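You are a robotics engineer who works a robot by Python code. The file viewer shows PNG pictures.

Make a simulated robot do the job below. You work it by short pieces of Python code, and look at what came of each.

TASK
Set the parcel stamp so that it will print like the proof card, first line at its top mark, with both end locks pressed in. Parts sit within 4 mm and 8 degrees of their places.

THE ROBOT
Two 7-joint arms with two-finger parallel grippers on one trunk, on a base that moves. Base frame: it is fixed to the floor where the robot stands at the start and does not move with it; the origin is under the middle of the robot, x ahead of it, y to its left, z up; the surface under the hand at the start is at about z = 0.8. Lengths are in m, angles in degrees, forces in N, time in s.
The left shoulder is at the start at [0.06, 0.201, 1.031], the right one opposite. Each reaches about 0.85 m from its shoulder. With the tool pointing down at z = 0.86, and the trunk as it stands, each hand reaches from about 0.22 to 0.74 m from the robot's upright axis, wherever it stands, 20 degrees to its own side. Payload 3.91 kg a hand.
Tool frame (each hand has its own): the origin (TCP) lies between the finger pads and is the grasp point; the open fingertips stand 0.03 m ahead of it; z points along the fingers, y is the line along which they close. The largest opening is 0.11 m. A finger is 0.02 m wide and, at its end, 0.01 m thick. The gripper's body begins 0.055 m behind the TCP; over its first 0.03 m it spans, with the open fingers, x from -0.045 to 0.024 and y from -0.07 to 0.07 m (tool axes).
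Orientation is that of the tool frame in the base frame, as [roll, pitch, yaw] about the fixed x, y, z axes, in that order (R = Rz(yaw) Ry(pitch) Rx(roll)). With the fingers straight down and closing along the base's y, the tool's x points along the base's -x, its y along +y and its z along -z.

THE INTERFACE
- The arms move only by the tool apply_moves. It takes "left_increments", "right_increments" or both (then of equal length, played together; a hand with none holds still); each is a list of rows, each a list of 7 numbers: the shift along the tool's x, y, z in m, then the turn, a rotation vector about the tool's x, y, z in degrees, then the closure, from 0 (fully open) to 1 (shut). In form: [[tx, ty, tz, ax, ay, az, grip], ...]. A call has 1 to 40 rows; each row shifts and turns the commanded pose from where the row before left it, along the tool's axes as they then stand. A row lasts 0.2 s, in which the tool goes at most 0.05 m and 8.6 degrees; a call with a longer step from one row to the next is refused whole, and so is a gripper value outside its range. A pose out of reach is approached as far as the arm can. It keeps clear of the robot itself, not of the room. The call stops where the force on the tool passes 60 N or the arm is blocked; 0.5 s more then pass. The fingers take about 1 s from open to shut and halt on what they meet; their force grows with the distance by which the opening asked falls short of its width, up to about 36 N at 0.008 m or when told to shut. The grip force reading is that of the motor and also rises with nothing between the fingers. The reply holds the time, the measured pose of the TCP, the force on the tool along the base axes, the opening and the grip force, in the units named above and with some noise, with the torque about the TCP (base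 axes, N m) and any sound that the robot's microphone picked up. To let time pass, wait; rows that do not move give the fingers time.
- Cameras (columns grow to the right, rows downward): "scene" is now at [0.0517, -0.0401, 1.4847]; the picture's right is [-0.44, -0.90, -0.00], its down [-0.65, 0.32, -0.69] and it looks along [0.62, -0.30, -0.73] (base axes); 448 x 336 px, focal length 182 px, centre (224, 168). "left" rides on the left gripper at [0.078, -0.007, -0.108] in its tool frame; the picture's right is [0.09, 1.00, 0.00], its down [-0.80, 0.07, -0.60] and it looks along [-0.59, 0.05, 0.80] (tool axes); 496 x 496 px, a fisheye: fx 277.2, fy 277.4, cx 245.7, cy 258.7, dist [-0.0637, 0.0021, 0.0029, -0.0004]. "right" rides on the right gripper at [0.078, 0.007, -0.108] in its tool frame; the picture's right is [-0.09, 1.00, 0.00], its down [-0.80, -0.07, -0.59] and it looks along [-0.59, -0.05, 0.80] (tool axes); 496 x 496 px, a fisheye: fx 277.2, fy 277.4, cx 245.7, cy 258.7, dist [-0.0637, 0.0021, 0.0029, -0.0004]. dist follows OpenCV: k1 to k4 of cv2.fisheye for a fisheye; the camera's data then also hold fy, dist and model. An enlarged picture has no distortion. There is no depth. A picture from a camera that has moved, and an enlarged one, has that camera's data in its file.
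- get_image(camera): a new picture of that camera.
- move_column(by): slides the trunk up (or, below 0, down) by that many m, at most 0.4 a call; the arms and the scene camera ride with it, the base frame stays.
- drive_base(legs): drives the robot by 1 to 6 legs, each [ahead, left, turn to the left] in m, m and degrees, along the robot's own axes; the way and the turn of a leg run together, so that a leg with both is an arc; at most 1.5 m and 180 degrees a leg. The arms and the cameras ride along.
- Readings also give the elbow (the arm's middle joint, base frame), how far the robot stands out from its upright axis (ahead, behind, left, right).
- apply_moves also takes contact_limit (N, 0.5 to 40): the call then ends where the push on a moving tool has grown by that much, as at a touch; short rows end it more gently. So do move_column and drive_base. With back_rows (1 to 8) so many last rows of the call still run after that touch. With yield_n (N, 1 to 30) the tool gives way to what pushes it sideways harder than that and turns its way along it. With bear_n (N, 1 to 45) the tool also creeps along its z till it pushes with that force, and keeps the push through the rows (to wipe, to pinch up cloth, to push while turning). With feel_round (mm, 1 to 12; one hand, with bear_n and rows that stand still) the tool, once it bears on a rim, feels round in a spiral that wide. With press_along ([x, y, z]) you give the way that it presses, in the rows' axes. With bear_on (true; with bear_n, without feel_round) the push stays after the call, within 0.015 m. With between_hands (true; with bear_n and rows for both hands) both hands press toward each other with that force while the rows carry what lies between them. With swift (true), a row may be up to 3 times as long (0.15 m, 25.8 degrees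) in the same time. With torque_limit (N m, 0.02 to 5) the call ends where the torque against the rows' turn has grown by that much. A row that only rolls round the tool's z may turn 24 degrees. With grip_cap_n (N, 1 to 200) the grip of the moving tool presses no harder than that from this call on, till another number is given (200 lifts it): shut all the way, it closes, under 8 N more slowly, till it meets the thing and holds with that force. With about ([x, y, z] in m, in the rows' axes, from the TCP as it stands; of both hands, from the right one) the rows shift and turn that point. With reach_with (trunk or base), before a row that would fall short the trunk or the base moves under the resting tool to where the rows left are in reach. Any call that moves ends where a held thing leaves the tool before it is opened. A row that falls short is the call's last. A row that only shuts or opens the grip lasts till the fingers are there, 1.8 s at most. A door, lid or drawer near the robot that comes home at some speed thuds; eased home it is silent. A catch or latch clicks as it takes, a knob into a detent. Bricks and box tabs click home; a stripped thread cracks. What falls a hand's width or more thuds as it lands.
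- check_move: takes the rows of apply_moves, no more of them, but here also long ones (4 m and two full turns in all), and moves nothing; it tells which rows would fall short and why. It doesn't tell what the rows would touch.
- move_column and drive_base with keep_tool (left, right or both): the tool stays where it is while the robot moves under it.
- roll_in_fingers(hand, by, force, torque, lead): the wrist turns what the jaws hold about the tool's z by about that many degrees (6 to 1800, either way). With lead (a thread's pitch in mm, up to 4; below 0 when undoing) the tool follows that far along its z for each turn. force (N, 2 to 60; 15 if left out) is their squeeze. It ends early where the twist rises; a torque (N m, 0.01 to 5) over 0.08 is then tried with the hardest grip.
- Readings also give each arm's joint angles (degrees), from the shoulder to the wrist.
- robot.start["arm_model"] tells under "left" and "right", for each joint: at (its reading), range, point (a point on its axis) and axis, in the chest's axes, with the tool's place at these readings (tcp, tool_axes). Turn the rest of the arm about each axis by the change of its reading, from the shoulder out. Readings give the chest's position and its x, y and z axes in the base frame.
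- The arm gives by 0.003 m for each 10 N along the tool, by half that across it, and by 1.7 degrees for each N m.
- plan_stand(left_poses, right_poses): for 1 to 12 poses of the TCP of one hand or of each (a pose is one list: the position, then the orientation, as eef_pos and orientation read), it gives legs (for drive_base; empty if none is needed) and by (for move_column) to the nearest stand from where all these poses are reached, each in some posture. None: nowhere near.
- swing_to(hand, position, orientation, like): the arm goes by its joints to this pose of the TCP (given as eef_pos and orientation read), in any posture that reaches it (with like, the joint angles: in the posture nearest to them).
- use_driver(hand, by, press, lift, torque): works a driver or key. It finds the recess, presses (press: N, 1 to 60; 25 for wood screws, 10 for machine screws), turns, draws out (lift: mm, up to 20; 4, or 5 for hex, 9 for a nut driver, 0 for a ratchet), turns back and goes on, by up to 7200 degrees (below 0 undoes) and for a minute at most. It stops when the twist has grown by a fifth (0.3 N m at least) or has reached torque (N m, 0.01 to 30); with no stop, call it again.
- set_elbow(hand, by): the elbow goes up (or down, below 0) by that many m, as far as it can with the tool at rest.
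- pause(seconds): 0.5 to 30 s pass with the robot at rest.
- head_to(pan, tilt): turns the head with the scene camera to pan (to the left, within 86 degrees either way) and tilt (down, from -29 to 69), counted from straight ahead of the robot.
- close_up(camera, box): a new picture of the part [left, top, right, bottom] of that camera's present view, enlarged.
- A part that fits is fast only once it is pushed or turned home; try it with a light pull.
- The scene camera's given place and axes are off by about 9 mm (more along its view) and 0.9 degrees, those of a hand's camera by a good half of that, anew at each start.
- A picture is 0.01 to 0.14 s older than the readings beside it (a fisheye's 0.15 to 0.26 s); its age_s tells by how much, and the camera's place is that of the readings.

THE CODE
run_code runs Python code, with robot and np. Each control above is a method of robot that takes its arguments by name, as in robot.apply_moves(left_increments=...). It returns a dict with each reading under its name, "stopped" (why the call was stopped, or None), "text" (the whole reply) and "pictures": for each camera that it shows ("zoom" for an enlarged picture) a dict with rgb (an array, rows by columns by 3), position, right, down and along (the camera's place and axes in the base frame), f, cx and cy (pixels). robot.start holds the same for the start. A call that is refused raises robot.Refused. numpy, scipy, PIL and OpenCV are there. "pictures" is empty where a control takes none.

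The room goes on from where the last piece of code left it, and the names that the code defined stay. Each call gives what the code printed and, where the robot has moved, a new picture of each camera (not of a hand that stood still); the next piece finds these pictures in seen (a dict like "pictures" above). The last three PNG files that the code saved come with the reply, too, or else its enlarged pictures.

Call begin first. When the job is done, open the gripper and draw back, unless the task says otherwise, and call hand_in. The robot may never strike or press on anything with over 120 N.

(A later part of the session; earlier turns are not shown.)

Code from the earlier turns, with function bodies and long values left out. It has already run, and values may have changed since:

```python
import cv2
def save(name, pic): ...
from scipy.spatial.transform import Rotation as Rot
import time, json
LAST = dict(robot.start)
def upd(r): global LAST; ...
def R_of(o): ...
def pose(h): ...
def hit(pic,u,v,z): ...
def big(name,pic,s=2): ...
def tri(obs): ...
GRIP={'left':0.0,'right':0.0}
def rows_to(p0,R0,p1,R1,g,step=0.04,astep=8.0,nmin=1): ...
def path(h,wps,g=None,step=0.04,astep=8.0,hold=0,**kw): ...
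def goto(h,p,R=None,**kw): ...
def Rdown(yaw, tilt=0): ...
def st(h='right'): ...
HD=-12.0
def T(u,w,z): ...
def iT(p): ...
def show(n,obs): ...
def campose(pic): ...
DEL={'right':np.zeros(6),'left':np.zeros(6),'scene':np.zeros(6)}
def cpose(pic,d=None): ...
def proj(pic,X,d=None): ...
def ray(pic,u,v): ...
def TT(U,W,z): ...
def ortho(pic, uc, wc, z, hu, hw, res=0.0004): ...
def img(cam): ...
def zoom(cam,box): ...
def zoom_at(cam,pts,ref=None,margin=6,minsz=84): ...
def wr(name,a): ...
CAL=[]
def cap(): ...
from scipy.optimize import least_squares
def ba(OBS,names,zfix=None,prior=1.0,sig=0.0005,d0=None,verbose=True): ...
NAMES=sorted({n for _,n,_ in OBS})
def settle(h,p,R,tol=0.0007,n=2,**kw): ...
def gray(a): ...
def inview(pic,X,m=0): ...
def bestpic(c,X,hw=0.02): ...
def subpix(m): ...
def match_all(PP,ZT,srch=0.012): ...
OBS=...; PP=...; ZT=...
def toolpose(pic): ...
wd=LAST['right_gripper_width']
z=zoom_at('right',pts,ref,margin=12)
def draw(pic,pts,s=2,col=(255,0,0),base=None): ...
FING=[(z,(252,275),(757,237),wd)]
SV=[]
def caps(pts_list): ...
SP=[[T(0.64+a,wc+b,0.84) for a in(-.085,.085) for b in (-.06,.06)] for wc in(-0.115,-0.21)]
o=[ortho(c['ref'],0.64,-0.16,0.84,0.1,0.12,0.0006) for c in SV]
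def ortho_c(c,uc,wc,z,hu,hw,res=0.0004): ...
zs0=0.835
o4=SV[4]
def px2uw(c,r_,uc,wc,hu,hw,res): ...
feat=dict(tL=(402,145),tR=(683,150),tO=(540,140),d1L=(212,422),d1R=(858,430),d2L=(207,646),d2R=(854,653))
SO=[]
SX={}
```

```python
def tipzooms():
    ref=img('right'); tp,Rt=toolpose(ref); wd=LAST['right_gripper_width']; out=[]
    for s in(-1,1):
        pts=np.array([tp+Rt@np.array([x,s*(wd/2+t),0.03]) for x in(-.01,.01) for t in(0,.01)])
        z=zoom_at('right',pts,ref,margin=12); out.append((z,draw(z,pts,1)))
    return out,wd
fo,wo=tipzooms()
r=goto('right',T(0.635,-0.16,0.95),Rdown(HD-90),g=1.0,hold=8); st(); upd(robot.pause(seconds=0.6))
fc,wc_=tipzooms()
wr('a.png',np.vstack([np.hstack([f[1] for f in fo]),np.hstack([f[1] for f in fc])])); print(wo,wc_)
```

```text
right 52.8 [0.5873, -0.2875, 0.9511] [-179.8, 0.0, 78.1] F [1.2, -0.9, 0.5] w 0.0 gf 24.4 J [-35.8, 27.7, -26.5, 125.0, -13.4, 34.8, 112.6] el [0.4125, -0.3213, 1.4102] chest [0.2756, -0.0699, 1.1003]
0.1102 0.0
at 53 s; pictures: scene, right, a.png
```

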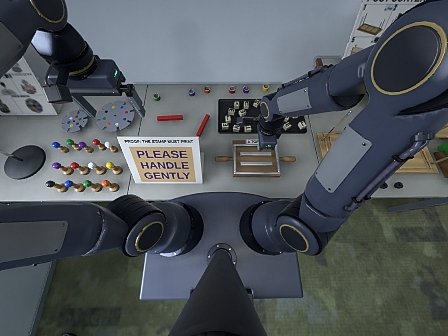

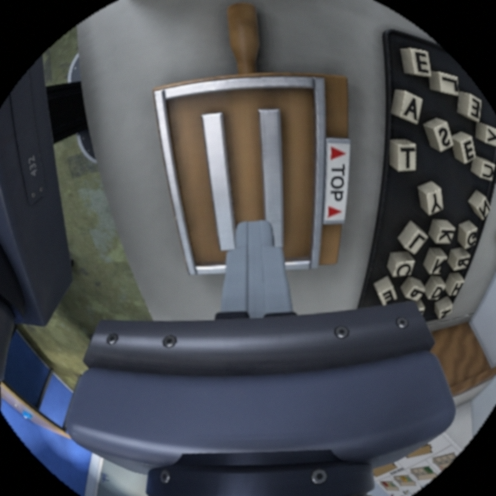

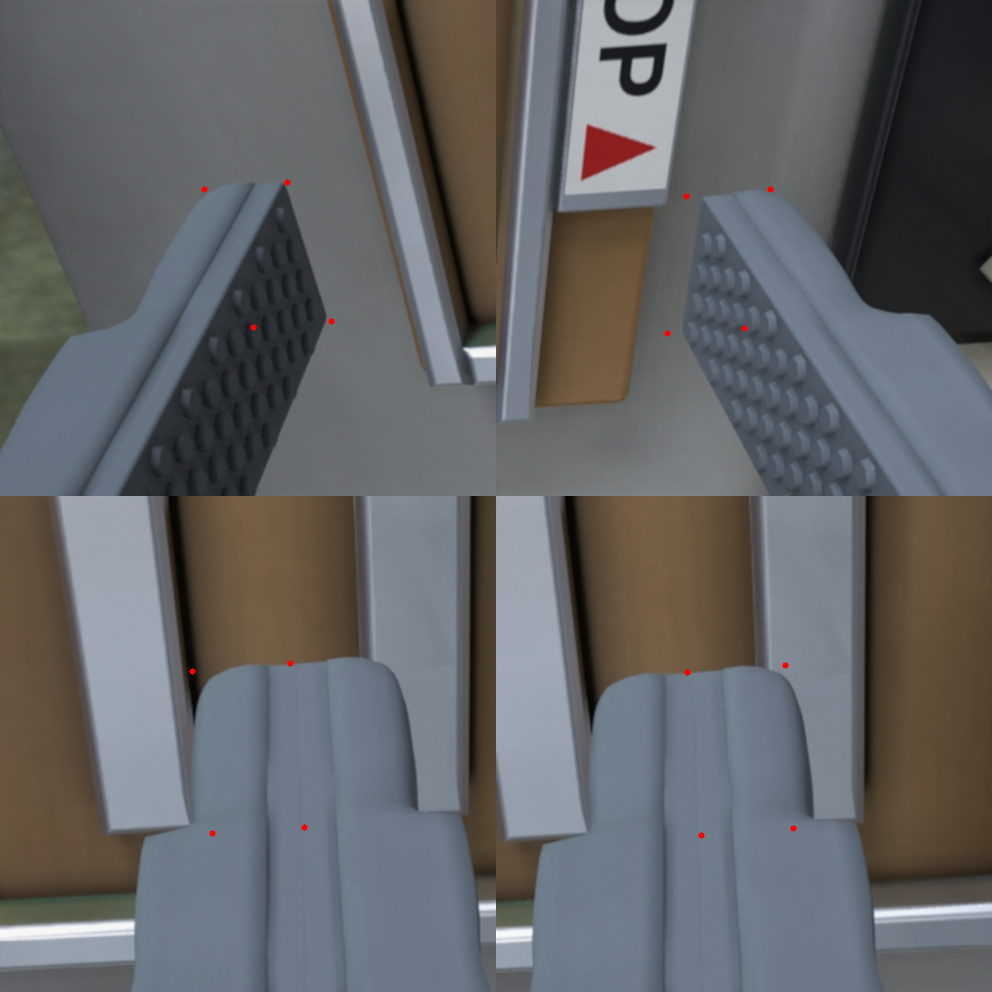

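```python
FO=[(fo[0][0],(284,183),(0.01,-1,0.0551)),(fo[0][0],(326,319),(-0.01,-1,0.0551)),(fo[1][0],(207,198),(0.01,1,0.0551)),(fo[1][0],(187,331),(-0.01,1,0.0551)),
    (fc[0][0],(297,167),(0.01,0,0)),(FING[0][0],(125.75,137.25),(0.01,-1,0.0165)),(FING[0][0],(378.25,118.25),(0.01,1,0.0165))]
ALLO=[(p,n,q) for p,n,q in OBS]+SO
names=NAMES+list(feat); views=sorted({o[0]['view'] for o in ALLO})
X0=np.array([[*PP[n]] for n in NAMES]+[SX[n][:2] for n in feat])
def zi(n): return 0 if n in NAMES else (1 if n[0]=='t' else 2)
def resj(x):
    d=x[:6]; zz=x[6:9]; pad=x[9]; V=x[10:10+6*len(views)].reshape(-1,6); P=x[10+6*len(views):].reshape(-1,2); out=[]
    for pic,n,q in ALLO:
        X=np.array([*P[names.index(n)],zz[zi(n)]]); dist=np.linalg.norm(X-pic['position'])
        out+=list((proj(pic,X,d+V[views.index(pic['view'])])-q)/pic['f']*dist/0.0003)
    for pic,q,(xx,s,hw) in FO:
        tp,Rt=toolpose(pic); X=tp+Rt@np.array([xx,s*(hw+pad),0.03])
        out+=list((proj(pic,X,d)-q)/pic['f']*0.17/0.0002)
    out+=list((V[:,:3]/0.0007).ravel())+list((V[:,3:]/0.002).ravel())+list(d[:3]/0.008)+list(d[3:]/0.01)
    return np.array(out)
x0=np.r_[DEL['right'],ZT,0.835,0.835,0.0005,np.zeros(6*len(views)),X0.ravel()]
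t0=time.time(); s=least_squares(resj,x0,loss='soft_l1',f_scale=2,x_scale=0.001,max_nfev=12); print(time.time()-t0)
x=s.x; print('d',x[:3]*1000,np.degrees(x[3:6]),'z',x[6:9],'pad',x[9]); V=x[10:10+6*len(views)].reshape(-1,6)
print(np.c_[V[:,:3]*1000,np.degrees(V[:,3:])].round(2))
rr=resj(x); print('rms',np.sqrt((rr[:2*len(ALLO)]**2).mean())*0.3, 'fing',rr[2*len(ALLO):2*len(ALLO)+14]*0.2)
DEL['right']=x[:6].copy(); ZT=x[6]; ZR=x[8]
P_=x[10+6*len(views):].reshape(-1,2); PP={n:P_[i] for i,n in enumerate(names)}
for n in feat: print(n,iT([*PP[n],0]))
```

```text
21.523938179016113
d [-5.0669 -4.1953 -7.5392] [ 0.5448 -0.4183 -0.2778] z [0.8255 0.8374 0.835 ] pad 0.0010888343353803998
[[ 0.07 -0.06  0.92 -0.04 -0.01 -0.02]
 [ 0.47 -0.32 -0.23  0.    0.04  0.01]
 [ 0.94 -0.04 -0.9  -0.03  0.01 -0.03]
 [-1.44 -0.27 -0.06  0.09 -0.05 -0.01]
 [-0.04  0.62  0.05 -0.08 -0.05  0.04]
 [-0.01  0.69  0.51 -0.01  0.02  0.03]
 [-0.06 -0.2   0.17  0.01 -0.01 -0.2 ]
 [ 0.95  0.46 -0.75 -0.03 -0.03  0.1 ]
 [ 0.23 -0.41  0.06  0.03  0.09 -0.04]
 [ 0.21 -0.3  -1.01  0.05  0.03 -0.04]
 [ 0.52  0.34  0.23 -0.05  0.06  0.06]
 [ 0.45  0.06  0.16  0.04  0.04  0.04]
 [ 0.36  0.16 -0.07 -0.02  0.05  0.01]
 [ 0.43  0.18  0.46 -0.    0.09 -0.04]]
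rms 0.19315255196563075 fing [-0.05   -0.1648  0.1032  0.175  -0.0643 -0.1207 -0.1964  0.5103  0.0546  0.0848 -0.2288 -0.1636  0.0955 -0.1936]
tL [ 0.7071 -0.132   0.    ]
tR [ 0.7064 -0.1893  0.    ]
tO [ 0.7083 -0.1601  0.    ]
d1L [ 0.6505 -0.0937  0.    ]
d1R [ 0.6495 -0.2268  0.    ]
d2L [ 0.604  -0.0931  0.    ]
d2R [ 0.6034 -0.2264  0.    ]
at 53 s; pictures: none, as the robot has not moved
```

```python
def probe(h,dist,step=0.001,lim=3):
    f0=np.array(upd(robot.pause(seconds=0.6))[h+'_force'])
    n=int(round(dist/step))
    r=upd(robot.apply_moves(**{h+'_increments':[[0,0,step,0,0,0,GRIP[h]]]*n},contact_limit=lim))
    s=r['stopped']; p1=r[h+'_eef_pos']; f1=r[h+'_force']
    r=upd(robot.pause(seconds=0.8)); f=np.array(r[h+'_force'])-f0
    print('probe',s,p1,f1,'->',iT(r[h+'_eef_pos']),'dF',f)
    return r
Rp=Rdown(HD-90.45)
goto('right',T(0.6269,-0.16,0.872),Rp,hold=2); st(); settle('right',T(0.6269,-0.16,0.872),Rp); st()
print(iT(pose('right')[0]))
r=probe('right',0.026)
print(r['text'])
pA=img('right'); big('a.png',zoom('right',[170,130,340,300]))
```

```text
right 54.5 [0.5797, -0.2877, 0.8718] [-179.9, -0.3, 77.6] F [0.3, 0.7, 0.0] w 0.0 gf 24.8 J [-29.1, 41.7, -24.6, 127.6, -11.4, 17.0, 111.0] el [0.4877, -0.304, 1.3732] chest [0.2756, -0.0699, 1.1003]
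right 55.6 [0.579, -0.2877, 0.8728] [-179.9, -0.3, 77.6] F [0.5, 0.1, -1.1] w 0.0 gf 25.1 J [-29.1, 41.6, -24.7, 127.6, -11.4, 17.2, 110.9] el [0.4855, -0.3066, 1.3765] chest [0.2756, -0.07, 1.1003]
[ 0.6262 -0.161   0.8728]
probe stopped in row 17 (right hand): the force on the tool changed by as much as was asked; the commanded pose now lies on the row's line, as far along as the tool got [0.5795, -0.2878, 0.8583] [0.4, -0.7, 2.2] -> [ 0.6266 -0.1609  0.8583] dF [ 0.6 -1.2  2. ]
time_s: 60.9
left_eef_pos: [0.6382, 0.1111, 1.1969]
left_orientation: [-180.0, -0.1, 167.9]
left_force: [-0.4, 0.3, 0.5]
left_mean force: [0.04, -0.27, -0.08]
left_torque: [0.02, -0.01, -0.01]
left_gripper_width: 0.1102
left_grip_force: 0.0
left_joint angles: [-28.2, -8.5, -13.9, 104.4, -21.5, 89.3, 15.9]
left_elbow: [0.3608, 0.2591, 1.4061]
right_eef_pos: [0.5794, -0.2877, 0.8583]
right_orientation: [180.0, -0.2, 77.6]
right_force: [0.8, -1.6, 1.9]
right_mean force: [-0.09, -1.05, 1.77]
right_torque: [-0.07, 0.0, 0.0]
right_gripper_width: 0.0
right_grip_force: 24.8
right_joint angles: [-28.2, 44.5, -24.3, 127.2, -11.0, 14.6, 110.9]
right_elbow: [0.5027, -0.3011, 1.3658]
trunk travel left (down, up): [-0.545, 0.045]
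robot x, y, heading: [0.2768, -0.0668, -12.0]
stands out: [0.4, 0.287, 0.41, 0.295]
chest position: [0.2757, -0.0699, 1.1003]
chest axes: [[0.9776, -0.2104, -0.0013], [0.2104, 0.9776, -0.0004], [0.0013, 0.0001, 1.0]]
head pan, tilt: [0.1, 68.7]
at 61 s; pictures: scene, right, a.png
```

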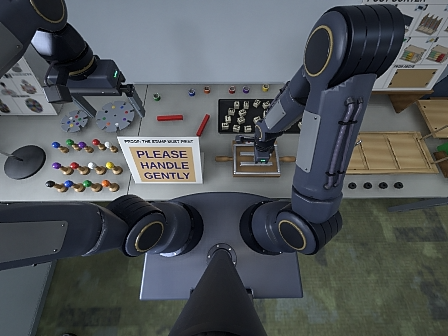

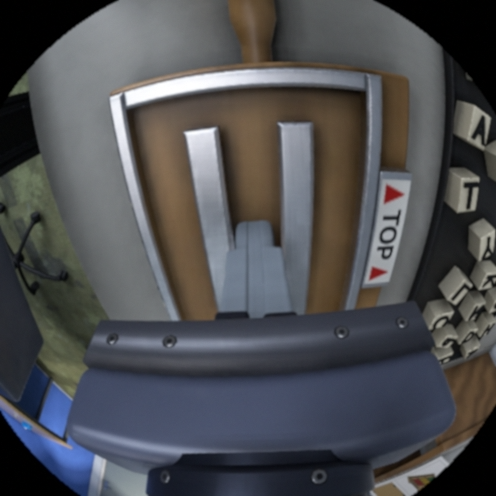

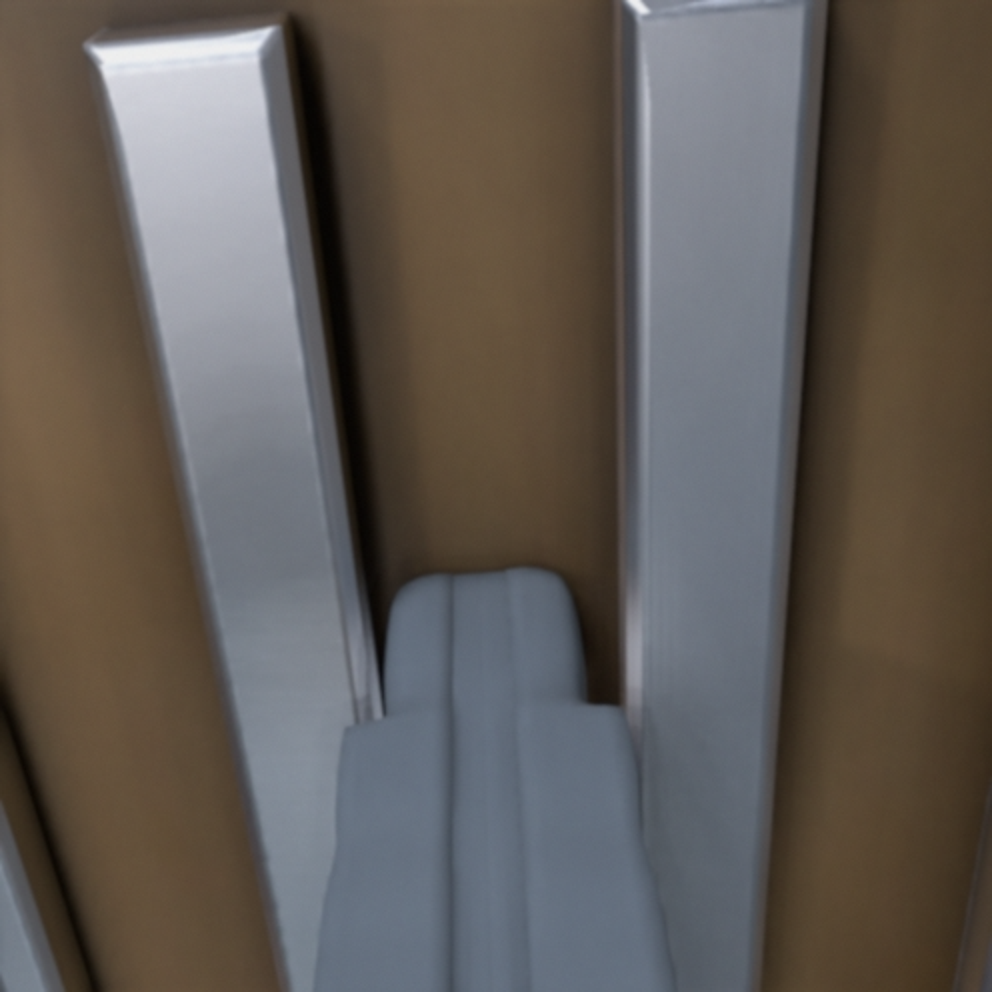

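```python
path('right',[(T(0.6269,-0.16,0.878),Rp),(T(0.650,-0.16,0.876),Rp)],hold=2)
r=probe('right',0.016)
path('right',[(T(0.650,-0.16,0.93),Rp),(T(0.80,-0.183,0.93),Rdown(HD))],hold=2); st()
c=caps([[T(0.83+a,-0.18+b,0.825) for a in(-.06,.06) for b in (-.06,.06)]])
o=ortho_c(c,0.86,-0.19,0.824,0.11,0.2,0.0004)
for n in NAMES:
    u,w,_=iT([*PP[n],0]); print(n,round(u,4),round(w,4),end='; ')
    cv2.putText(o,n,(int((0.01-w)/0.0004),int((0.97-u)/0.0004)),0,0.6,(255,0,0),2)
wr('a.png',o)
```

```text
probe stopped in row 10 (right hand): the force on the tool changed by as much as was asked; the commanded pose now lies on the row's line, as far along as the tool got [0.6044, -0.2912, 0.8682] [0.3, 0.4, -1.2] -> [ 0.6517 -0.1597  0.8679] dF [-0.3  0.5 -1.5]
right 69.1 [0.7443, -0.346, 0.931] [-179.9, 0.0, 167.8] F [0.3, -0.1, 0.3] w 0.0 gf 24.5 J [-5.7, 44.1, -0.7, 90.6, -26.0, 50.2, 22.8] el [0.5062, -0.3902, 1.3356] chest [0.276, -0.0701, 1.1003]
A1 0.7874 -0.0831; A2 0.9423 -0.3827; C 0.8165 -0.28; D 0.8969 -0.3315; E1 0.8007 -0.029; E2 0.8862 -0.0612; E3 0.878 -0.1154; E4 0.8037 -0.326; F 0.8705 -0.3747; G 0.9285 -0.2394; H 0.9417 -0.3312; K 0.8727 -0.2326; L1 0.8414 -0.0425; L2 0.8239 -0.2409; L3 0.8075 -0.3948; N1 0.9342 -0.1893; N2 0.876 -0.2807; P 0.8524 -0.3269; R 0.9278 -0.2795; S 0.8337 -0.1068; T 0.7857 -0.1363; U 0.9234 -0.1363; V 0.9259 -0.0896; Y 0.833 -0.1852;
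at 70 s; pictures: scene, right, a.png
```

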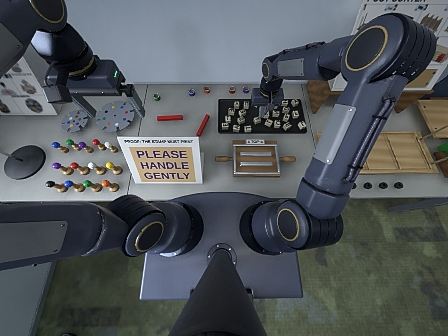

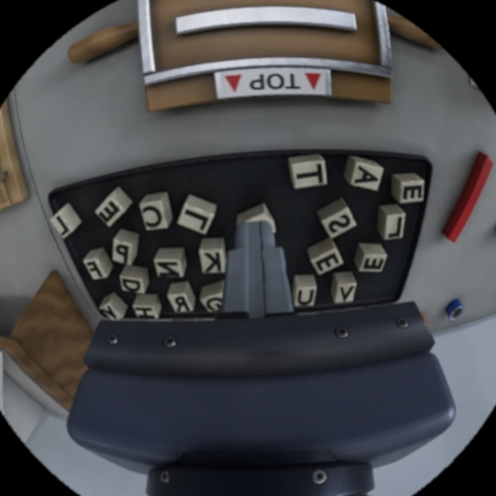

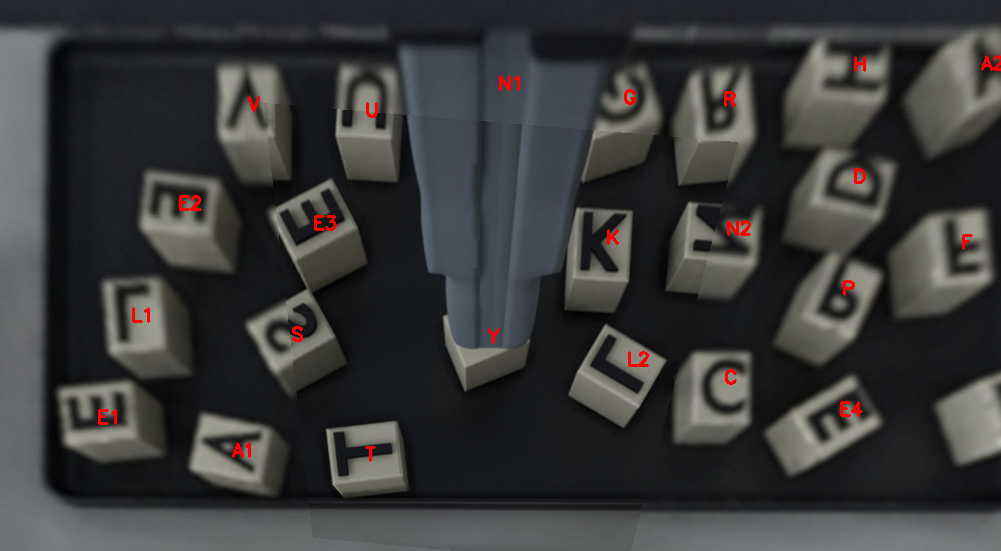

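```python
print({k:v for k,v in c['ref'].items() if k!='rgb'}); print({k:v for k,v in c['zs'][0].items() if k!='rgb'})
c2=caps([[T(0.83+a,-0.18+b,0.825) for a in(-.06,.06) for b in (-.06,.06)]])
print({k:v for k,v in c2['ref'].items() if k!='rgb'}); print({k:v for k,v in c2['zs'][0].items() if k!='rgb'})
wr('a.png',np.vstack([np.hstack([ortho(p,0.83,-0.15,0.824,0.07,0.1,0.0004) for p in (cc['ref'],cc['zs'][0])]) for cc in (c,c2)]))
print(robot.get_image(camera='right').keys())
```

```text
{'position': array([ 0.6694, -0.3211,  1.0398]), 'right': array([ 0.2994,  0.9541, -0.0046]), 'down': array([ 0.7676, -0.238 ,  0.5951]), 'along': array([ 0.5667, -0.1817, -0.8037]), 'f': 277.2, 'cx': 245.7, 'cy': 258.7, 'fy': 277.4, 'dist': array([-0.0637,  0.0021,  0.0029, -0.0004]), 'model': 'fisheye', 'age_s': 0.173, 'cam': 'right'}
{'position': array([ 0.6694, -0.3211,  1.0398]), 'right': array([ 0.2994,  0.9541, -0.0046]), 'down': array([ 0.7676, -0.238 ,  0.5951]), 'along': array([ 0.5667, -0.1817, -0.8037]), 'f': 775.7, 'cx': 215.8, 'cy': 391.6, 'age_s': 0.173, 'cam': 'right'}
{'position': array([ 0.6694, -0.3211,  1.0398]), 'right': array([ 0.2997,  0.954 , -0.0046]), 'down': array([ 0.7675, -0.2383,  0.5951]), 'along': array([ 0.5667, -0.1818, -0.8037]), 'f': 277.2, 'cx': 245.7, 'cy': 258.7, 'fy': 277.4, 'dist': array([-0.0637,  0.0021,  0.0029, -0.0004]), 'model': 'fisheye', 'age_s': 0.172, 'cam': 'right'}
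{'position': array([ 0.6694, -0.3211,  1.0398]), 'right': array([ 0.2997,  0.954 , -0.0046]), 'down': array([ 0.7675, -0.2383,  0.5951]), 'along': array([ 0.5667, -0.1818, -0.8037]), 'f': 775.7, 'cx': 215.8, 'cy': 391.6, 'age_s': 0.172, 'cam': 'right'}
dict_keys(['stopped', 'text', 'taken', 'pictures'])
at 70 s; pictures: scene, a.png
```

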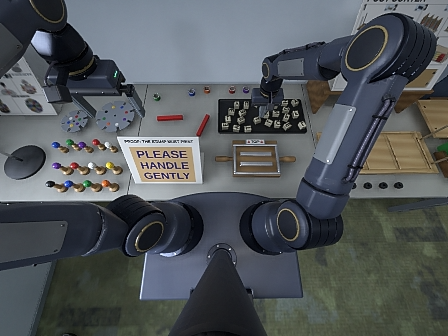

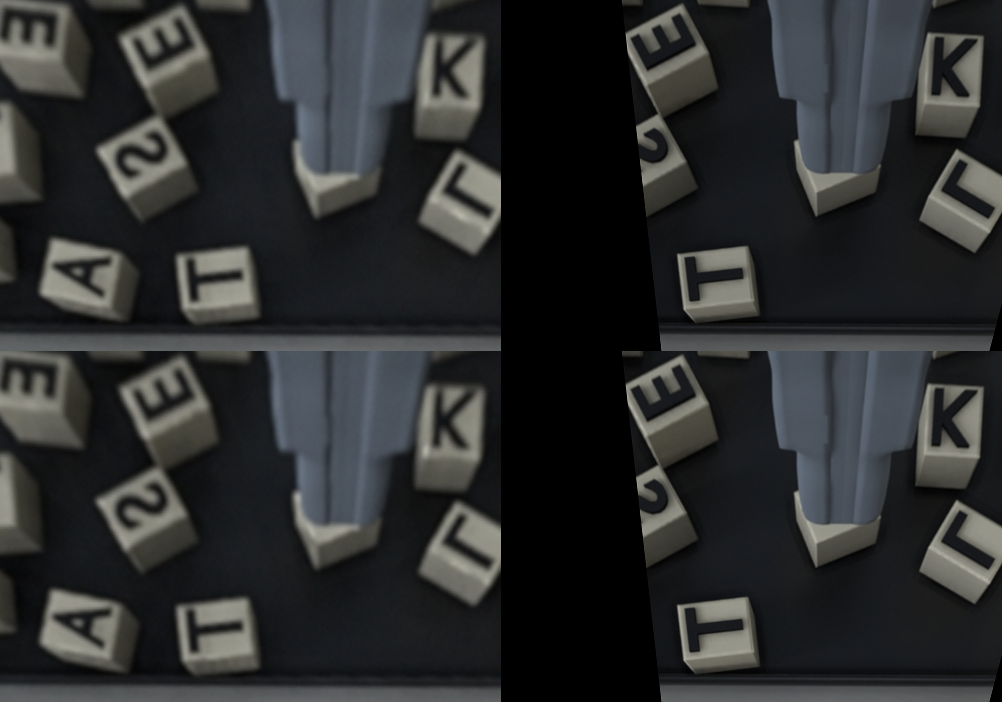

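```python
from scipy.ndimage import map_coordinates, gaussian_filter
from scipy.spatial import ConvexHull
PSI=dict(E1=183,E2=-5,E3=-150,E4=120,L1=183,L2=-123,L3=-160,P=155,D=-104,H=88,N2=85,N1=-40,G=-72,A2=25,A1=80,T=93,Y=-60,S=-60,C=180,K=178,R=183,F=185,U=0,V=0)
BLK={n:np.array([*iT([*PP[n],0])[:2],PSI[n]],float) for n in NAMES}
DIM=np.array([0.028,0.022,0.8240,0.804])   # length (letter height), width, top z, bottom z
def corners(b,dim):
    a=np.radians(b[2]); e1=np.array([np.cos(a),np.sin(a)]); e2=np.array([-e1[1],e1[0]])
    c=[b[:2]+s1*e1*dim[0]/2+s2*e2*dim[1]/2 for s1,s2 in((1,1),(1,-1),(-1,-1),(-1,1))]
    return np.array([T(q[0],q[1],z) for z in(dim[2],dim[3]) for q in c])
def G_(pic):
    if 'G' not in pic: pic['G']=gaussian_filter(gray(pic['rgb']),1.0)
    return pic['G']
def sil_edges(pic,b,dim,rng,ns=9,thr=25):
    C=corners(b,dim); q=proj(pic,C); hv=ConvexHull(q).vertices; cen=q.mean(0); G=G_(pic); out=[]
    sc=pic['f']/np.linalg.norm(C.mean(0)-pic['position']); n_=max(3,int(rng*sc))
    for i,j in zip(hv,np.roll(hv,-1)):
        dv=q[j]-q[i]; L=np.linalg.norm(dv)
        if L<0.006*sc: continue
        nn=np.array([dv[1],-dv[0]])/L
        if nn@(q[i]-cen)<0: nn=-nn
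        for t in np.linspace(0.15,0.85,ns):
            p=q[i]+t*dv; ss=np.arange(-n_-4,n_+4.01,0.5); P=p+ss[:,None]*nn
            if P.min()<2 or P[:,0].max()>G.shape[1]-3 or P[:,1].max()>G.shape[0]-3: continue
            g=map_coordinates(G,[P[:,1],P[:,0]],order=1); dg=g[:-4]-g[4:]; k=np.argmax(dg[4:-4])+4
            if g[max(k-3,0)]-g[min(k+7,len(g)-1)]<thr or g[min(k+8,len(g)-1)]>75: continue
            dk=0.5*(dg[k-1]-dg[k+1])/(dg[k-1]-2*dg[k]+dg[k+1]-1e-9)
            out.append((i,j,t,p+(ss[k+2]+0.5*np.clip(dk,-1,1))*nn,nn,sc))
    return out
def sil_res(pic,b,dim,E):
    if not E: return np.zeros(0)
    q=proj(pic,corners(b,dim))
    return np.array([((q[i]+t*(q[j]-q[i])-p)@nn)/sc for i,j,t,p,nn,sc in E])*1000
def fit_block(pic,b,dim,rngs=(0.005,0.003,0.0015)):
    b=b.copy()
    for rng in rngs:
        E=sil_edges(pic,b,dim,rng)
        if len(E)<12: return b,99,len(E)
        s=least_squares(lambda x:np.r_[sil_res(pic,x,dim,E),(x-b)*[30,30,0.01]],b,loss='cauchy',f_scale=max(0.25,rng*200),x_scale=[0.001,0.001,3]); b=s.x
    r_=sil_res(pic,b,dim,E)
    return b,float(np.median(np.abs(r_))),int((np.abs(r_)<0.5).sum())
def patch(pic,b,z,h=0.02,res=0.00025):
    n=int(2*h/res); A,B=np.meshgrid(h-np.arange(n)*res,h-np.arange(n)*res,indexing='ij'); a=np.radians(b[2])
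    q=proj(pic,TT(b[0]+A*np.cos(a)-B*np.sin(a),b[1]+A*np.sin(a)+B*np.cos(a),z)).astype(np.float32)
    return cv2.remap(np.asarray(pic['rgb']).astype(np.uint8),q[...,0],q[...,1],cv2.INTER_CUBIC)
tiles=[];BP={}
for n in NAMES:
    X=T(BLK[n][0],BLK[n][1],0.82)
    vs=(4,1,5,0) if BLK[n][1]>-0.2 else (3,8,2,0)
    cand=[bestpic(CAL[i],X,0.022) for i in vs]; cand=[p for p in cand if p is not None]
    p=cand[0]; b,e_,k=fit_block(p,BLK[n],DIM); BLK[n]=b; BP[n]=p
    print(n,b,round(e_,2),k,round(p['f']))
    t=patch(p,b,DIM[2]); cv2.rectangle(t,(80-44,80-56),(80+44,80+56),(255,0,0),1); cv2.putText(t,n,(2,14),0,0.5,(0,255,0),1); tiles.append(t)
wr('a.png',np.vstack([np.hstack(tiles[i:i+6]) for i in range(0,24,6)]))
```

```text
A1 [ 0.7891 -0.0811 77.8522] 0.33 23 545
A2 [ 0.9401 -0.3803 24.4562] 0.24 49 448
C [  0.8119  -0.2755 179.2396] 0.23 42 448
D [   0.894    -0.3276 -104.5657] 0.22 28 448
E1 [  0.7982  -0.0262 187.0382] 0.06 16 545
E2 [ 0.8834 -0.0637 -7.0204] 0.06 17 545
E3 [   0.8791   -0.1185 -152.8536] 0.08 26 806
E4 [  0.8037  -0.3275 120.1429] 0.18 20 448
F [  0.8681  -0.3708 186.0685] 0.08 34 448
G [  0.9255  -0.2348 -72.566 ] 0.28 52 709
H [ 0.9387 -0.3266 84.6706] 0.2 42 448
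K [  0.8688  -0.2286 177.7986] 0.12 48 709
L1 [  0.8421  -0.043  184.4576] 0.27 30 545
L2 [   0.8201   -0.2364 -121.0904] 0.18 43 709
L3 [   0.8048   -0.395  -160.3131] 0.21 35 277
N1 [  0.9372  -0.1887 -34.9756] 0.48 28 277
N2 [ 0.8735 -0.276  86.3478] 0.25 43 709
P [  0.8497  -0.3227 156.6335] 0.21 24 448
R [  0.9249  -0.2758 185.0848] 0.23 37 448
S [  0.8357  -0.1055 -60.8237] 0.26 25 545
T [ 0.7871 -0.1345 96.2512] 0.2 48 545
U [ 0.9269 -0.1349 -2.4579] 0.21 49 545
V [ 0.9272 -0.0877  0.6861] 0.19 54 545
Y [  0.8366  -0.183  -67.5959] 0.17 47 806
at 70 s; pictures: a.png
```

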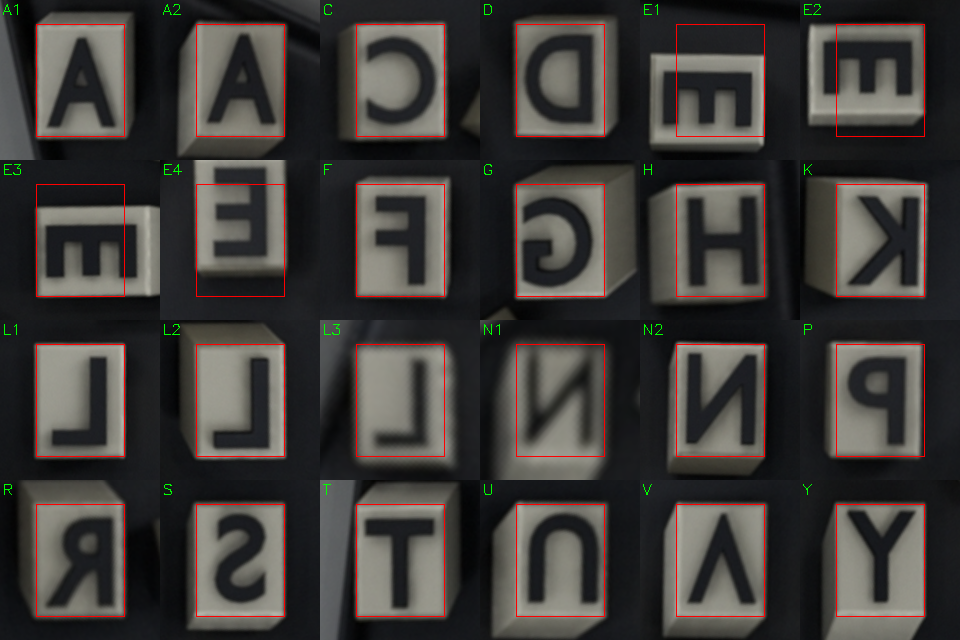

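```python
for n,ps in dict(E1=-83,E2=83,E3=-63,E4=120,U=180,V=180).items():
    BLK[n]=np.array([*iT([*PP[n],0])[:2],ps],float)
BLK['E4'][:2]+=[-0.004,0.004]
for n in NAMES:
    BLK[n],e_,k=fit_block(BP[n],BLK[n],DIM)
# joint fit of sizes over all views
data=[]
for n in NAMES:
    X=T(BLK[n][0],BLK[n][1],0.82)
    for i,c_ in enumerate(CAL):
        p=bestpic(c_,X,0.025)
        if p is None or p.get('dist') is not None: continue
        b,e_,k=fit_block(p,BLK[n],DIM,rngs=(0.003,0.0015))
        if k>=30 and np.linalg.norm(b[:2]-BLK[n][:2])<0.004: data.append((n,i,p,b,sil_edges(p,b,DIM,0.0015)))
print(len(data))
vs=sorted({d_[1] for d_ in data})
def rj(x):
    dim=x[:4]; V=x[4:4+2*len(vs)].reshape(-1,2); B=x[4+2*len(vs):].reshape(-1,3)
    out=[sil_res(p,B[NAMES.index(n)]+[*V[vs.index(i)],0],dim,E) for n,i,p,b,E in data]
    return np.concatenate(out+[V.ravel()*3000,((B-np.array([BLK[n] for n in NAMES]))*[30,30,.01]).ravel()])
x0=np.r_[DIM,np.zeros(2*len(vs)),np.array([BLK[n] for n in NAMES]).ravel()]
s=least_squares(rj,x0,loss='cauchy',f_scale=0.3,x_scale=np.r_[[0.001]*(4+2*len(vs)),[0.001,0.001,3]*24],max_nfev=10)
print(s.x[:4],s.x[4:4+2*len(vs)].reshape(-1,2)*1000,np.median(np.abs(rj(s.x))))
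B=s.x[4+2*len(vs):].reshape(-1,3); DIMF=s.x[:4].copy()
tiles=[]
for i,n in enumerate(NAMES):
    BLK[n]=B[i].copy(); print(n,B[i],sum(d_[0]==n for d_ in data))
    t=patch(BP[n],BLK[n],DIMF[2]); cv2.rectangle(t,(80-44,80-56),(80+44,80+56),(255,0,0),1); cv2.putText(t,n,(2,14),0,0.5,(0,255,0),1); tiles.append(t)
wr('a.png',np.vstack([np.hstack(tiles[i:i+6]) for i in range(0,24,6)]))
```

```text
106
[0.0283 0.0222 0.825  0.8043] [[-0.1321 -0.4109]
 [ 0.5337 -1.0855]
 [ 0.5446 -1.4747]
 [-1.1208  0.9524]
 [ 0.4134  1.0317]
 [ 0.1987  0.1182]
 [ 0.4815 -0.4672]
 [ 0.0366 -1.1398]
 [ 0.9116  0.0221]] 0.14996997020968456
A1 [ 0.7891 -0.0814 78.2275] 1
A2 [ 0.941  -0.3811 22.8441] 2
C [  0.8132  -0.2766 179.6964] 7
D [   0.8948   -0.3288 -104.0251] 6
E1 [  0.8031  -0.0293 -83.257 ] 1
E2 [ 0.8861 -0.0616 83.265 ] 6
E3 [  0.8796  -0.1149 -62.4901] 7
E4 [  0.8015  -0.3223 121.0257] 6
F [  0.8689  -0.3713 185.8004] 6
G [  0.9264  -0.2359 -71.0726] 2
H [ 0.9396 -0.3278 85.8758] 2
K [  0.8697  -0.2297 176.7174] 9
L1 [  0.8421  -0.0436 184.3155] 5
L2 [   0.8215   -0.2374 -120.7134] 8
L3 [   0.8048   -0.395  -160.3142] 0
N1 [  0.9371  -0.1887 -35.2338] 1
N2 [ 0.8744 -0.2768 84.4802] 8
P [  0.8503  -0.3245 155.3009] 6
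R [  0.9257  -0.2771 185.8913] 4
S [  0.8359  -0.1058 -60.8742] 6
T [ 0.787  -0.1356 96.2667] 2
U [  0.9267  -0.1357 176.6003] 2
V [  0.9268  -0.0886 178.8969] 2
Y [  0.8364  -0.1836 -67.7122] 7
at 70 s; pictures: a.png
```

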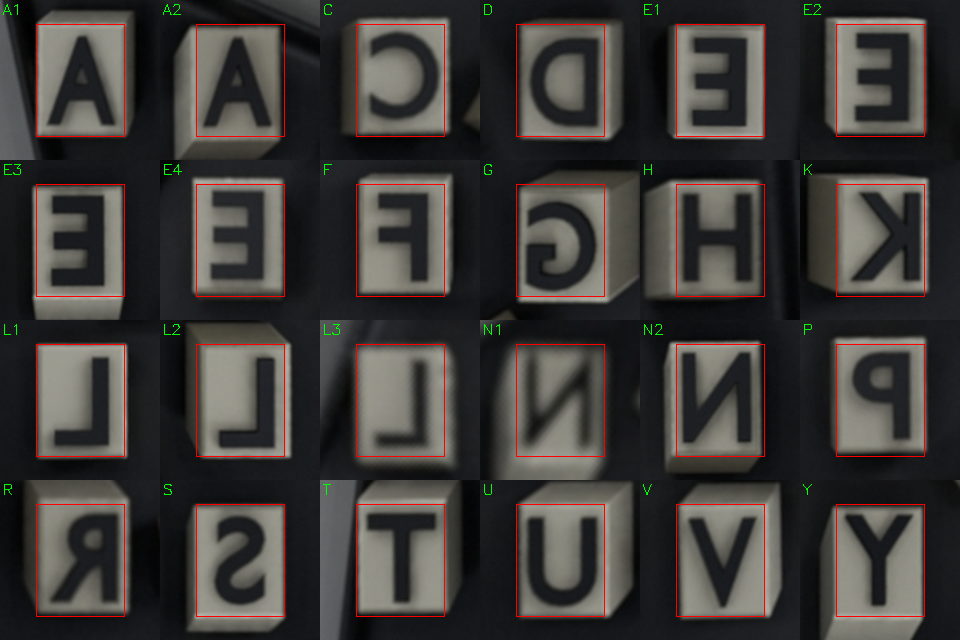

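```python
DIM=np.array([0.0282,0.0221,0.8247,0.8044])
def rect(c,ang,a,b):
    a_=np.radians(ang); e1=np.array([np.cos(a_),np.sin(a_)]); e2=np.array([-e1[1],e1[0]])
    return np.array([c+s1*e1*a/2+s2*e2*b/2 for s1,s2 in((1,1),(1,-1),(-1,-1),(-1,1))])
def pdist(A,B):
    best=-1e9
    for P,Q in((A,B),(B,A)):
        for i in range(4):
            e=P[(i+1)%4]-P[i]; n=np.array([e[1],-e[0]])/np.linalg.norm(e)
            if n@(P[i]-P.mean(0))<0: n=-n
            best=max(best,((Q-P[i])@n).min())
    return best
def clearance(n,present,op=0.036):
    b=BLK[n]; F=rect(b[:2],b[2],op+0.022,0.021)
    return sorted((round(pdist(F,rect(BLK[m][:2],BLK[m][2],0.028,0.022))*1000,1),m) for m in present if m!=n)[:2]
def wrap(a): return (a+180)%360-180
for n in NAMES:
    if n in 'CFKRUV': continue
    ps=BLK[n][2]; print(n,clearance(n,NAMES),'yaws for place +90/-90:',round(wrap(ps+90)),round(wrap(ps-90)))
```

```text
A1 [(np.float64(8.1), 'E1'), (np.float64(8.8), 'T')] yaws for place +90/-90: 168 -12
A2 [(np.float64(21.7), 'H'), (np.float64(25.9), 'F')] yaws for place +90/-90: 113 -67
D [(np.float64(3.4), 'F'), (np.float64(9.0), 'N2')] yaws for place +90/-90: -14 166
E1 [(np.float64(9.0), 'A1'), (np.float64(12.1), 'L1')] yaws for place +90/-90: 7 -173
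E2 [(np.float64(6.9), 'E3'), (np.float64(18.1), 'V')] yaws for place +90/-90: 173 -7
E3 [(np.float64(9.8), 'E2'), (np.float64(10.4), 'U')] yaws for place +90/-90: 28 -152
E4 [(np.float64(5.4), 'C'), (np.float64(13.2), 'P')] yaws for place +90/-90: -149 31
G [(np.float64(-0.7), 'R'), (np.float64(8.2), 'N1')] yaws for place +90/-90: 19 -161
H [(np.float64(8.0), 'A2'), (np.float64(10.4), 'R')] yaws for place +90/-90: 176 -4
L1 [(np.float64(-2.8), 'E1'), (np.float64(4.3), 'E2')] yaws for place +90/-90: -86 94
L2 [(np.float64(-2.1), 'C'), (np.float64(7.7), 'Y')] yaws for place +90/-90: -31 149
L3 [(np.float64(23.1), 'F'), (np.float64(43.2), 'E4')] yaws for place +90/-90: -70 110
N1 [(np.float64(17.1), 'G'), (np.float64(17.1), 'U')] yaws for place +90/-90: 55 -125
N2 [(np.float64(6.3), 'K'), (np.float64(6.7), 'D')] yaws for place +90/-90: 174 -6
P [(np.float64(2.8), 'D'), (np.float64(4.6), 'E4')] yaws for place +90/-90: -115 65
S [(np.float64(12.2), 'E3'), (np.float64(12.8), 'A1')] yaws for place +90/-90: 29 -151
T [(np.float64(8.7), 'A1'), (np.float64(19.0), 'Y')] yaws for place +90/-90: -174 6
Y [(np.float64(10.4), 'K'), (np.float64(14.1), 'L2')] yaws for place +90/-90: 22 -158
at 70 s; pictures: none, as the robot has not moved
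```

```python
ZTRAV=0.915; ZPICK=0.8465
def gv(w): return float(1-w/0.11)
def wait(s=0.5): return upd(robot.pause(seconds=s))
def fine(h,p,R,tol=0.0005,atol=0.3,n=4,axes=(1,1,1)):
    for i in range(n+1):
        wait(0.5); q,Rq=pose(h); e=(p-q)*np.array(axes)
        if (np.linalg.norm(e)<tol and np.degrees(Rot.from_matrix(Rq.T@R).magnitude())<atol) or i==n: break
        goto(h,q+e,R)
    return iT(e)*1000
def yaw_of(h='right'):
    R=pose(h)[1]; return wrap(np.degrees(np.arctan2(-R[1,0],-R[0,0]))-HD)
def travel(h,u,w,z,yaw,g=None,ztrav=None):
    zt=ztrav or ZTRAV
    p,R=pose(h); q=iT(p); y0=yaw_of(h); wps=[]
    if p[2]<zt-0.003: wps.append((T(q[0],q[1],zt),R,0.03))
    wps.append((T((q[0]+u)/2,(q[1]+w)/2,max(zt,z)),Rdown(HD+(y0+yaw)/2),0.035))
    wps.append((T(u,w,max(zt,z)),Rdown(HD+yaw),0.035))
    if z<zt: wps.append((T(u,w,z),Rdown(HD+yaw),0.015))
    return path(h,wps,g=g,hold=1)
def pick_yaw(n):
    a=wrap(BLK[n][2]+90); b=wrap(BLK[n][2]-90)
    return (a,90) if abs(a)<=abs(b) else (b,-90)
def outline(a,pic,b,dim,s=1,col=(255,0,0)):
    q=proj(pic,corners(b,dim)); P=lambda i:tuple(int(round(v)) for v in((q[i]+.5)*s-.5))
    for i in range(4):
        cv2.line(a,P(i),P((i+1)%4),col,1); cv2.circle(a,P(i+4),2,col,-1)
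    return a
def hover(n,op=0.037,off=(0,0)):
    yaw,py=pick_yaw(n); b=BLK[n]
    travel('right',b[0],b[1],0.875,yaw,g=gv(op)); wait(0.6)
    z=zoom_at('right',corners(b,DIM),margin=25)
    b2,e_,k=fit_block(z,b,DIM,rngs=(0.003,0.002,0.0012))
    print(n,'yaw',round(yaw,1),'place',py,'fit shift',((b2-b)*[1000,1000,1]).round(2),round(e_,2),k,'w',LAST['right_gripper_width'])
    a=outline(np.asarray(z['rgb']).astype(np.uint8).copy(),z,b2,DIM)
    if k>=20 and np.linalg.norm((b2-b)[:2])<0.004 and abs(b2[2]-b[2])<5: BLK[n]=b2
    else: print('fit not used')
    return a,z
robot.apply_moves(right_increments=[[0,0,0,0,0,0,gv(0.037)]],grip_cap_n=16); GRIP['right']=gv(0.037); wait()
a,z=hover('E3'); st(); wr('a.png',cv2.resize(a,None,fx=2,fy=2))
```

```text
E3 yaw 27.5 place 90 fit shift [ 0.95 -0.05  0.04] 0.08 54 w 0.037
right 74.2 [0.834, -0.2934, 0.8758] [179.9, 0.0, -164.2] F [0.0, 0.5, 0.4] w 0.037 gf 0.2 J [-5.3, 63.8, 7.3, 67.3, -32.0, 56.7, 0.4] el [0.5786, -0.3655, 1.2541] chest [0.2763, -0.0697, 1.1022]
at 74 s; pictures: scene, right, a.png
```

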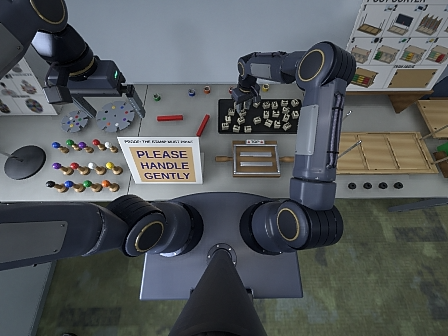

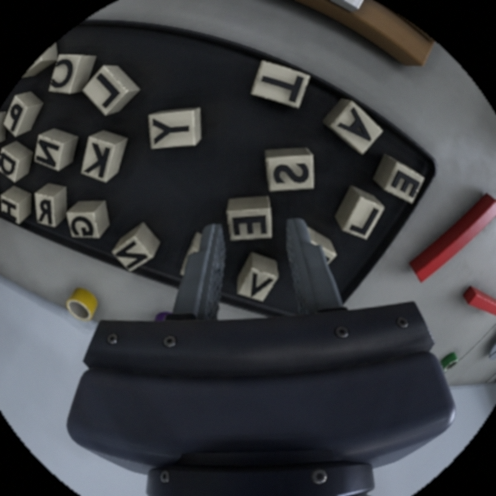

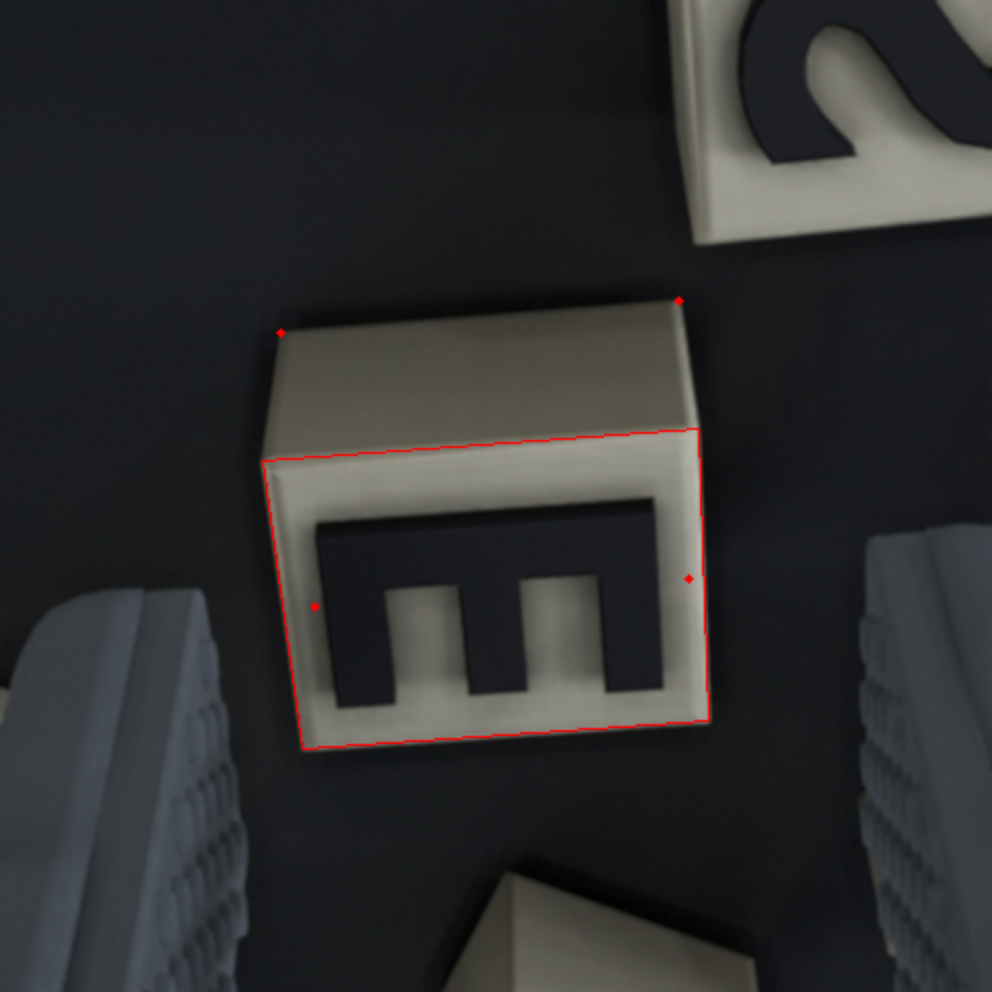

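```python
def grip(h,w,n=3):
    GRIP[h]=gv(w)
    return upd(robot.apply_moves(**{h+'_increments':[[0,0,0,0,0,0,GRIP[h]]]*n}))
HELD={}
def grab(n,off=(0,0),dyaw=0):
    yaw,py=pick_yaw(n); b=BLK[n]; R=Rdown(HD+yaw+dyaw)
    c=T(b[0],b[1],0)+R@np.array([off[0],off[1],0])
    goto('right',c+[0,0,0.862],R,step=0.008); e=fine('right',c+[0,0,0.862],R,tol=0.0006,axes=(1,1,0),n=3)
    r=goto('right',np.r_[pose('right')[0][:2],ZPICK],None,step=0.003,contact_limit=6)
    if r['stopped']: st(); return False
    wait(0.5); print('at pick: err',(iT(pose('right')[0]-c-[0,0,ZPICK])*1000).round(1))
    grip('right',0.0,4); wait(0.5); p,Rt=pose('right')
    HELD.update(n=n,py=py,dz=p[2]-DIM[3],x=float((Rt.T@(T(b[0],b[1],p[2])-p))[0]))
    print('gripped w',LAST['right_gripper_width'],'gf',LAST['right_grip_force'],'F',LAST['right_force'],HELD)
    return 0.024<LAST['right_gripper_width']<0.030 or dyaw!=0
def inhand():
    wait(0.5); p,Rt=pose('right'); ref=img('right'); p,Rt=toolpose(ref)
    dim=DIM.copy(); dim[3]=p[2]-HELD['dz']; dim[2]=dim[3]+0.0203
    c=iT(p+Rt@np.array([HELD['x'],0,HELD['dz']-0.01])); b=np.array([c[0],c[1],yaw_of()-HELD['py']])
    z=zoom_at('right',corners(b,dim),ref,margin=25)
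    return outline(np.asarray(z['rgb']).astype(np.uint8).copy(),z,b,dim),z,b,dim
ok=grab('E3'); print(ok)
a1,z1,b1,d1=inhand()
if ok:
    goto('right',pose('right')[0]+[0,0,0.035],None,step=0.008); a2,z2,b2,d2=inhand(); st()
    wr('a.png',np.hstack([a1,a2]))
```

```text
at pick: err [-1.4 -1.5  0.9]
gripped w 0.0273 gf 13.8 F [0.7, 0.5, 1.4] {'n': 'E3', 'py': 90, 'dz': np.float64(0.04259999999999997), 'x': -0.0009666246294215571}
True
right 85.3 [0.8352, -0.2968, 0.8804] [179.9, -0.6, -164.4] F [1.1, -0.3, 0.4] w 0.0273 gf 13.6 J [-5.5, 63.8, 7.1, 65.7, -31.2, 58.7, -0.4] el [0.5811, -0.3658, 1.2521] chest [0.2764, -0.0697, 1.1022]
at 85 s; pictures: scene, right, a.png
```

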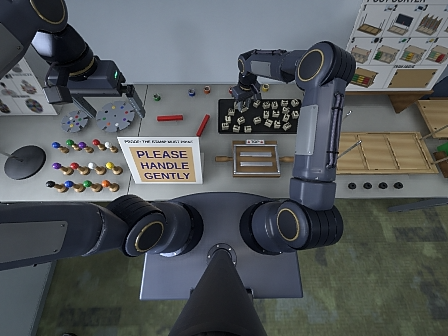

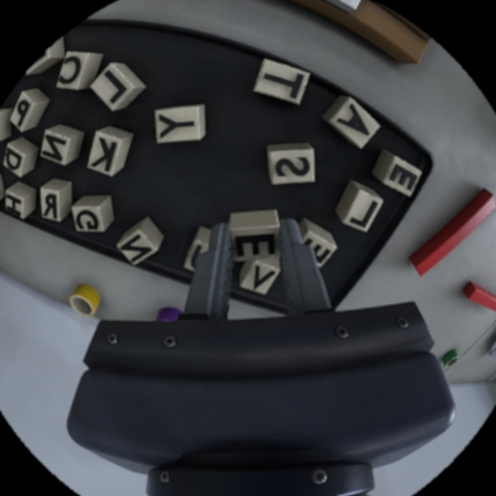

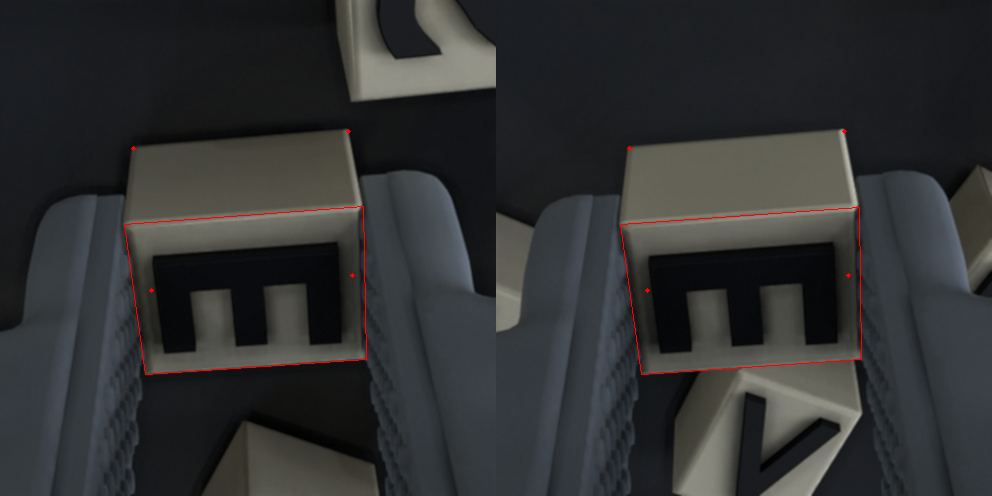

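```python
ST=dict(u=0.6269,w=-0.160,yaw=-0.45,row=0.0463,pitch=0.0223,floor=0.8283,rail=0.836)
def S2(a,b):
    y=np.radians(ST['yaw']); return np.array([ST['u']+a*np.cos(y)-b*np.sin(y),ST['w']+a*np.sin(y)+b*np.cos(y)])
def slot(r,k): return S2((1-r)*ST['row'],(k-2.5)*ST['pitch'])
def sortho(c,a,b,z,ha,hb,res=0.0002):
    na=int(round(2*ha/res))+1; nb=int(round(2*hb/res))+1
    A,B=np.meshgrid(a+ha-np.arange(na)*res,b+hb-np.arange(nb)*res,indexing='ij'); uw=S2(A,B); X=TT(uw[0],uw[1],z)
    out=None
    for pic in [c['ref']]+sorted(c['zs'],key=lambda z:z['f']):
        q=proj(pic,X).astype(np.float32); H,Wd=pic['rgb'].shape[:2]
        im=cv2.remap(np.asarray(pic['rgb']).astype(np.uint8),q[...,0],q[...,1],cv2.INTER_CUBIC)
        m=(q[...,0]>1)&(q[...,0]<Wd-2)&(q[...,1]>1)&(q[...,1]<H-2)
        if out is None: out=im
        else: out[m]=im[m]
    return out
def capst(z=0.836):
    return caps([[T(*S2(ac+a,bc+b),z) for a in(-.05,.05) for b in (-.055,.055)] for ac in(-0.035,0.05) for bc in(-0.048,0.048)])
s_=slot(0,5); travel('right',s_[0],s_[1],0.90,90+ST['yaw'])
cS=capst(); st()
o=sortho(cS,0.01,0,0.836,0.09,0.1)
def grid(o,a0,b0,res=0.0002):
    for a in (-0.0608,-0.0318,-0.0145,0.0145,0.0318,0.0608):
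        r_=int(round((a0-a)/res)); o[r_,::6]=(255,0,0); o[r_,1::6]=(255,0,0)
    for b in (-0.0865,-0.0675,0.0675,0.0865):
        c_=int(round((b0-b)/res)); o[::6,c_]=(255,0,0); o[1::6,c_]=(255,0,0)
    return o
wr('a.png',grid(o,0.1,0.1))
```

```text
right 88.5 [0.637, -0.244, 0.9021] [-179.8, 0.2, -102.3] F [-0.8, 0.2, 0.3] w 0.0273 gf 14.3 J [-4.3, 42.1, 16.0, 115.9, -49.4, 40.7, -30.0] el [0.4975, -0.3944, 1.3421] chest [0.2765, -0.0687, 1.101]
at 89 s; pictures: scene, right, a.png
```

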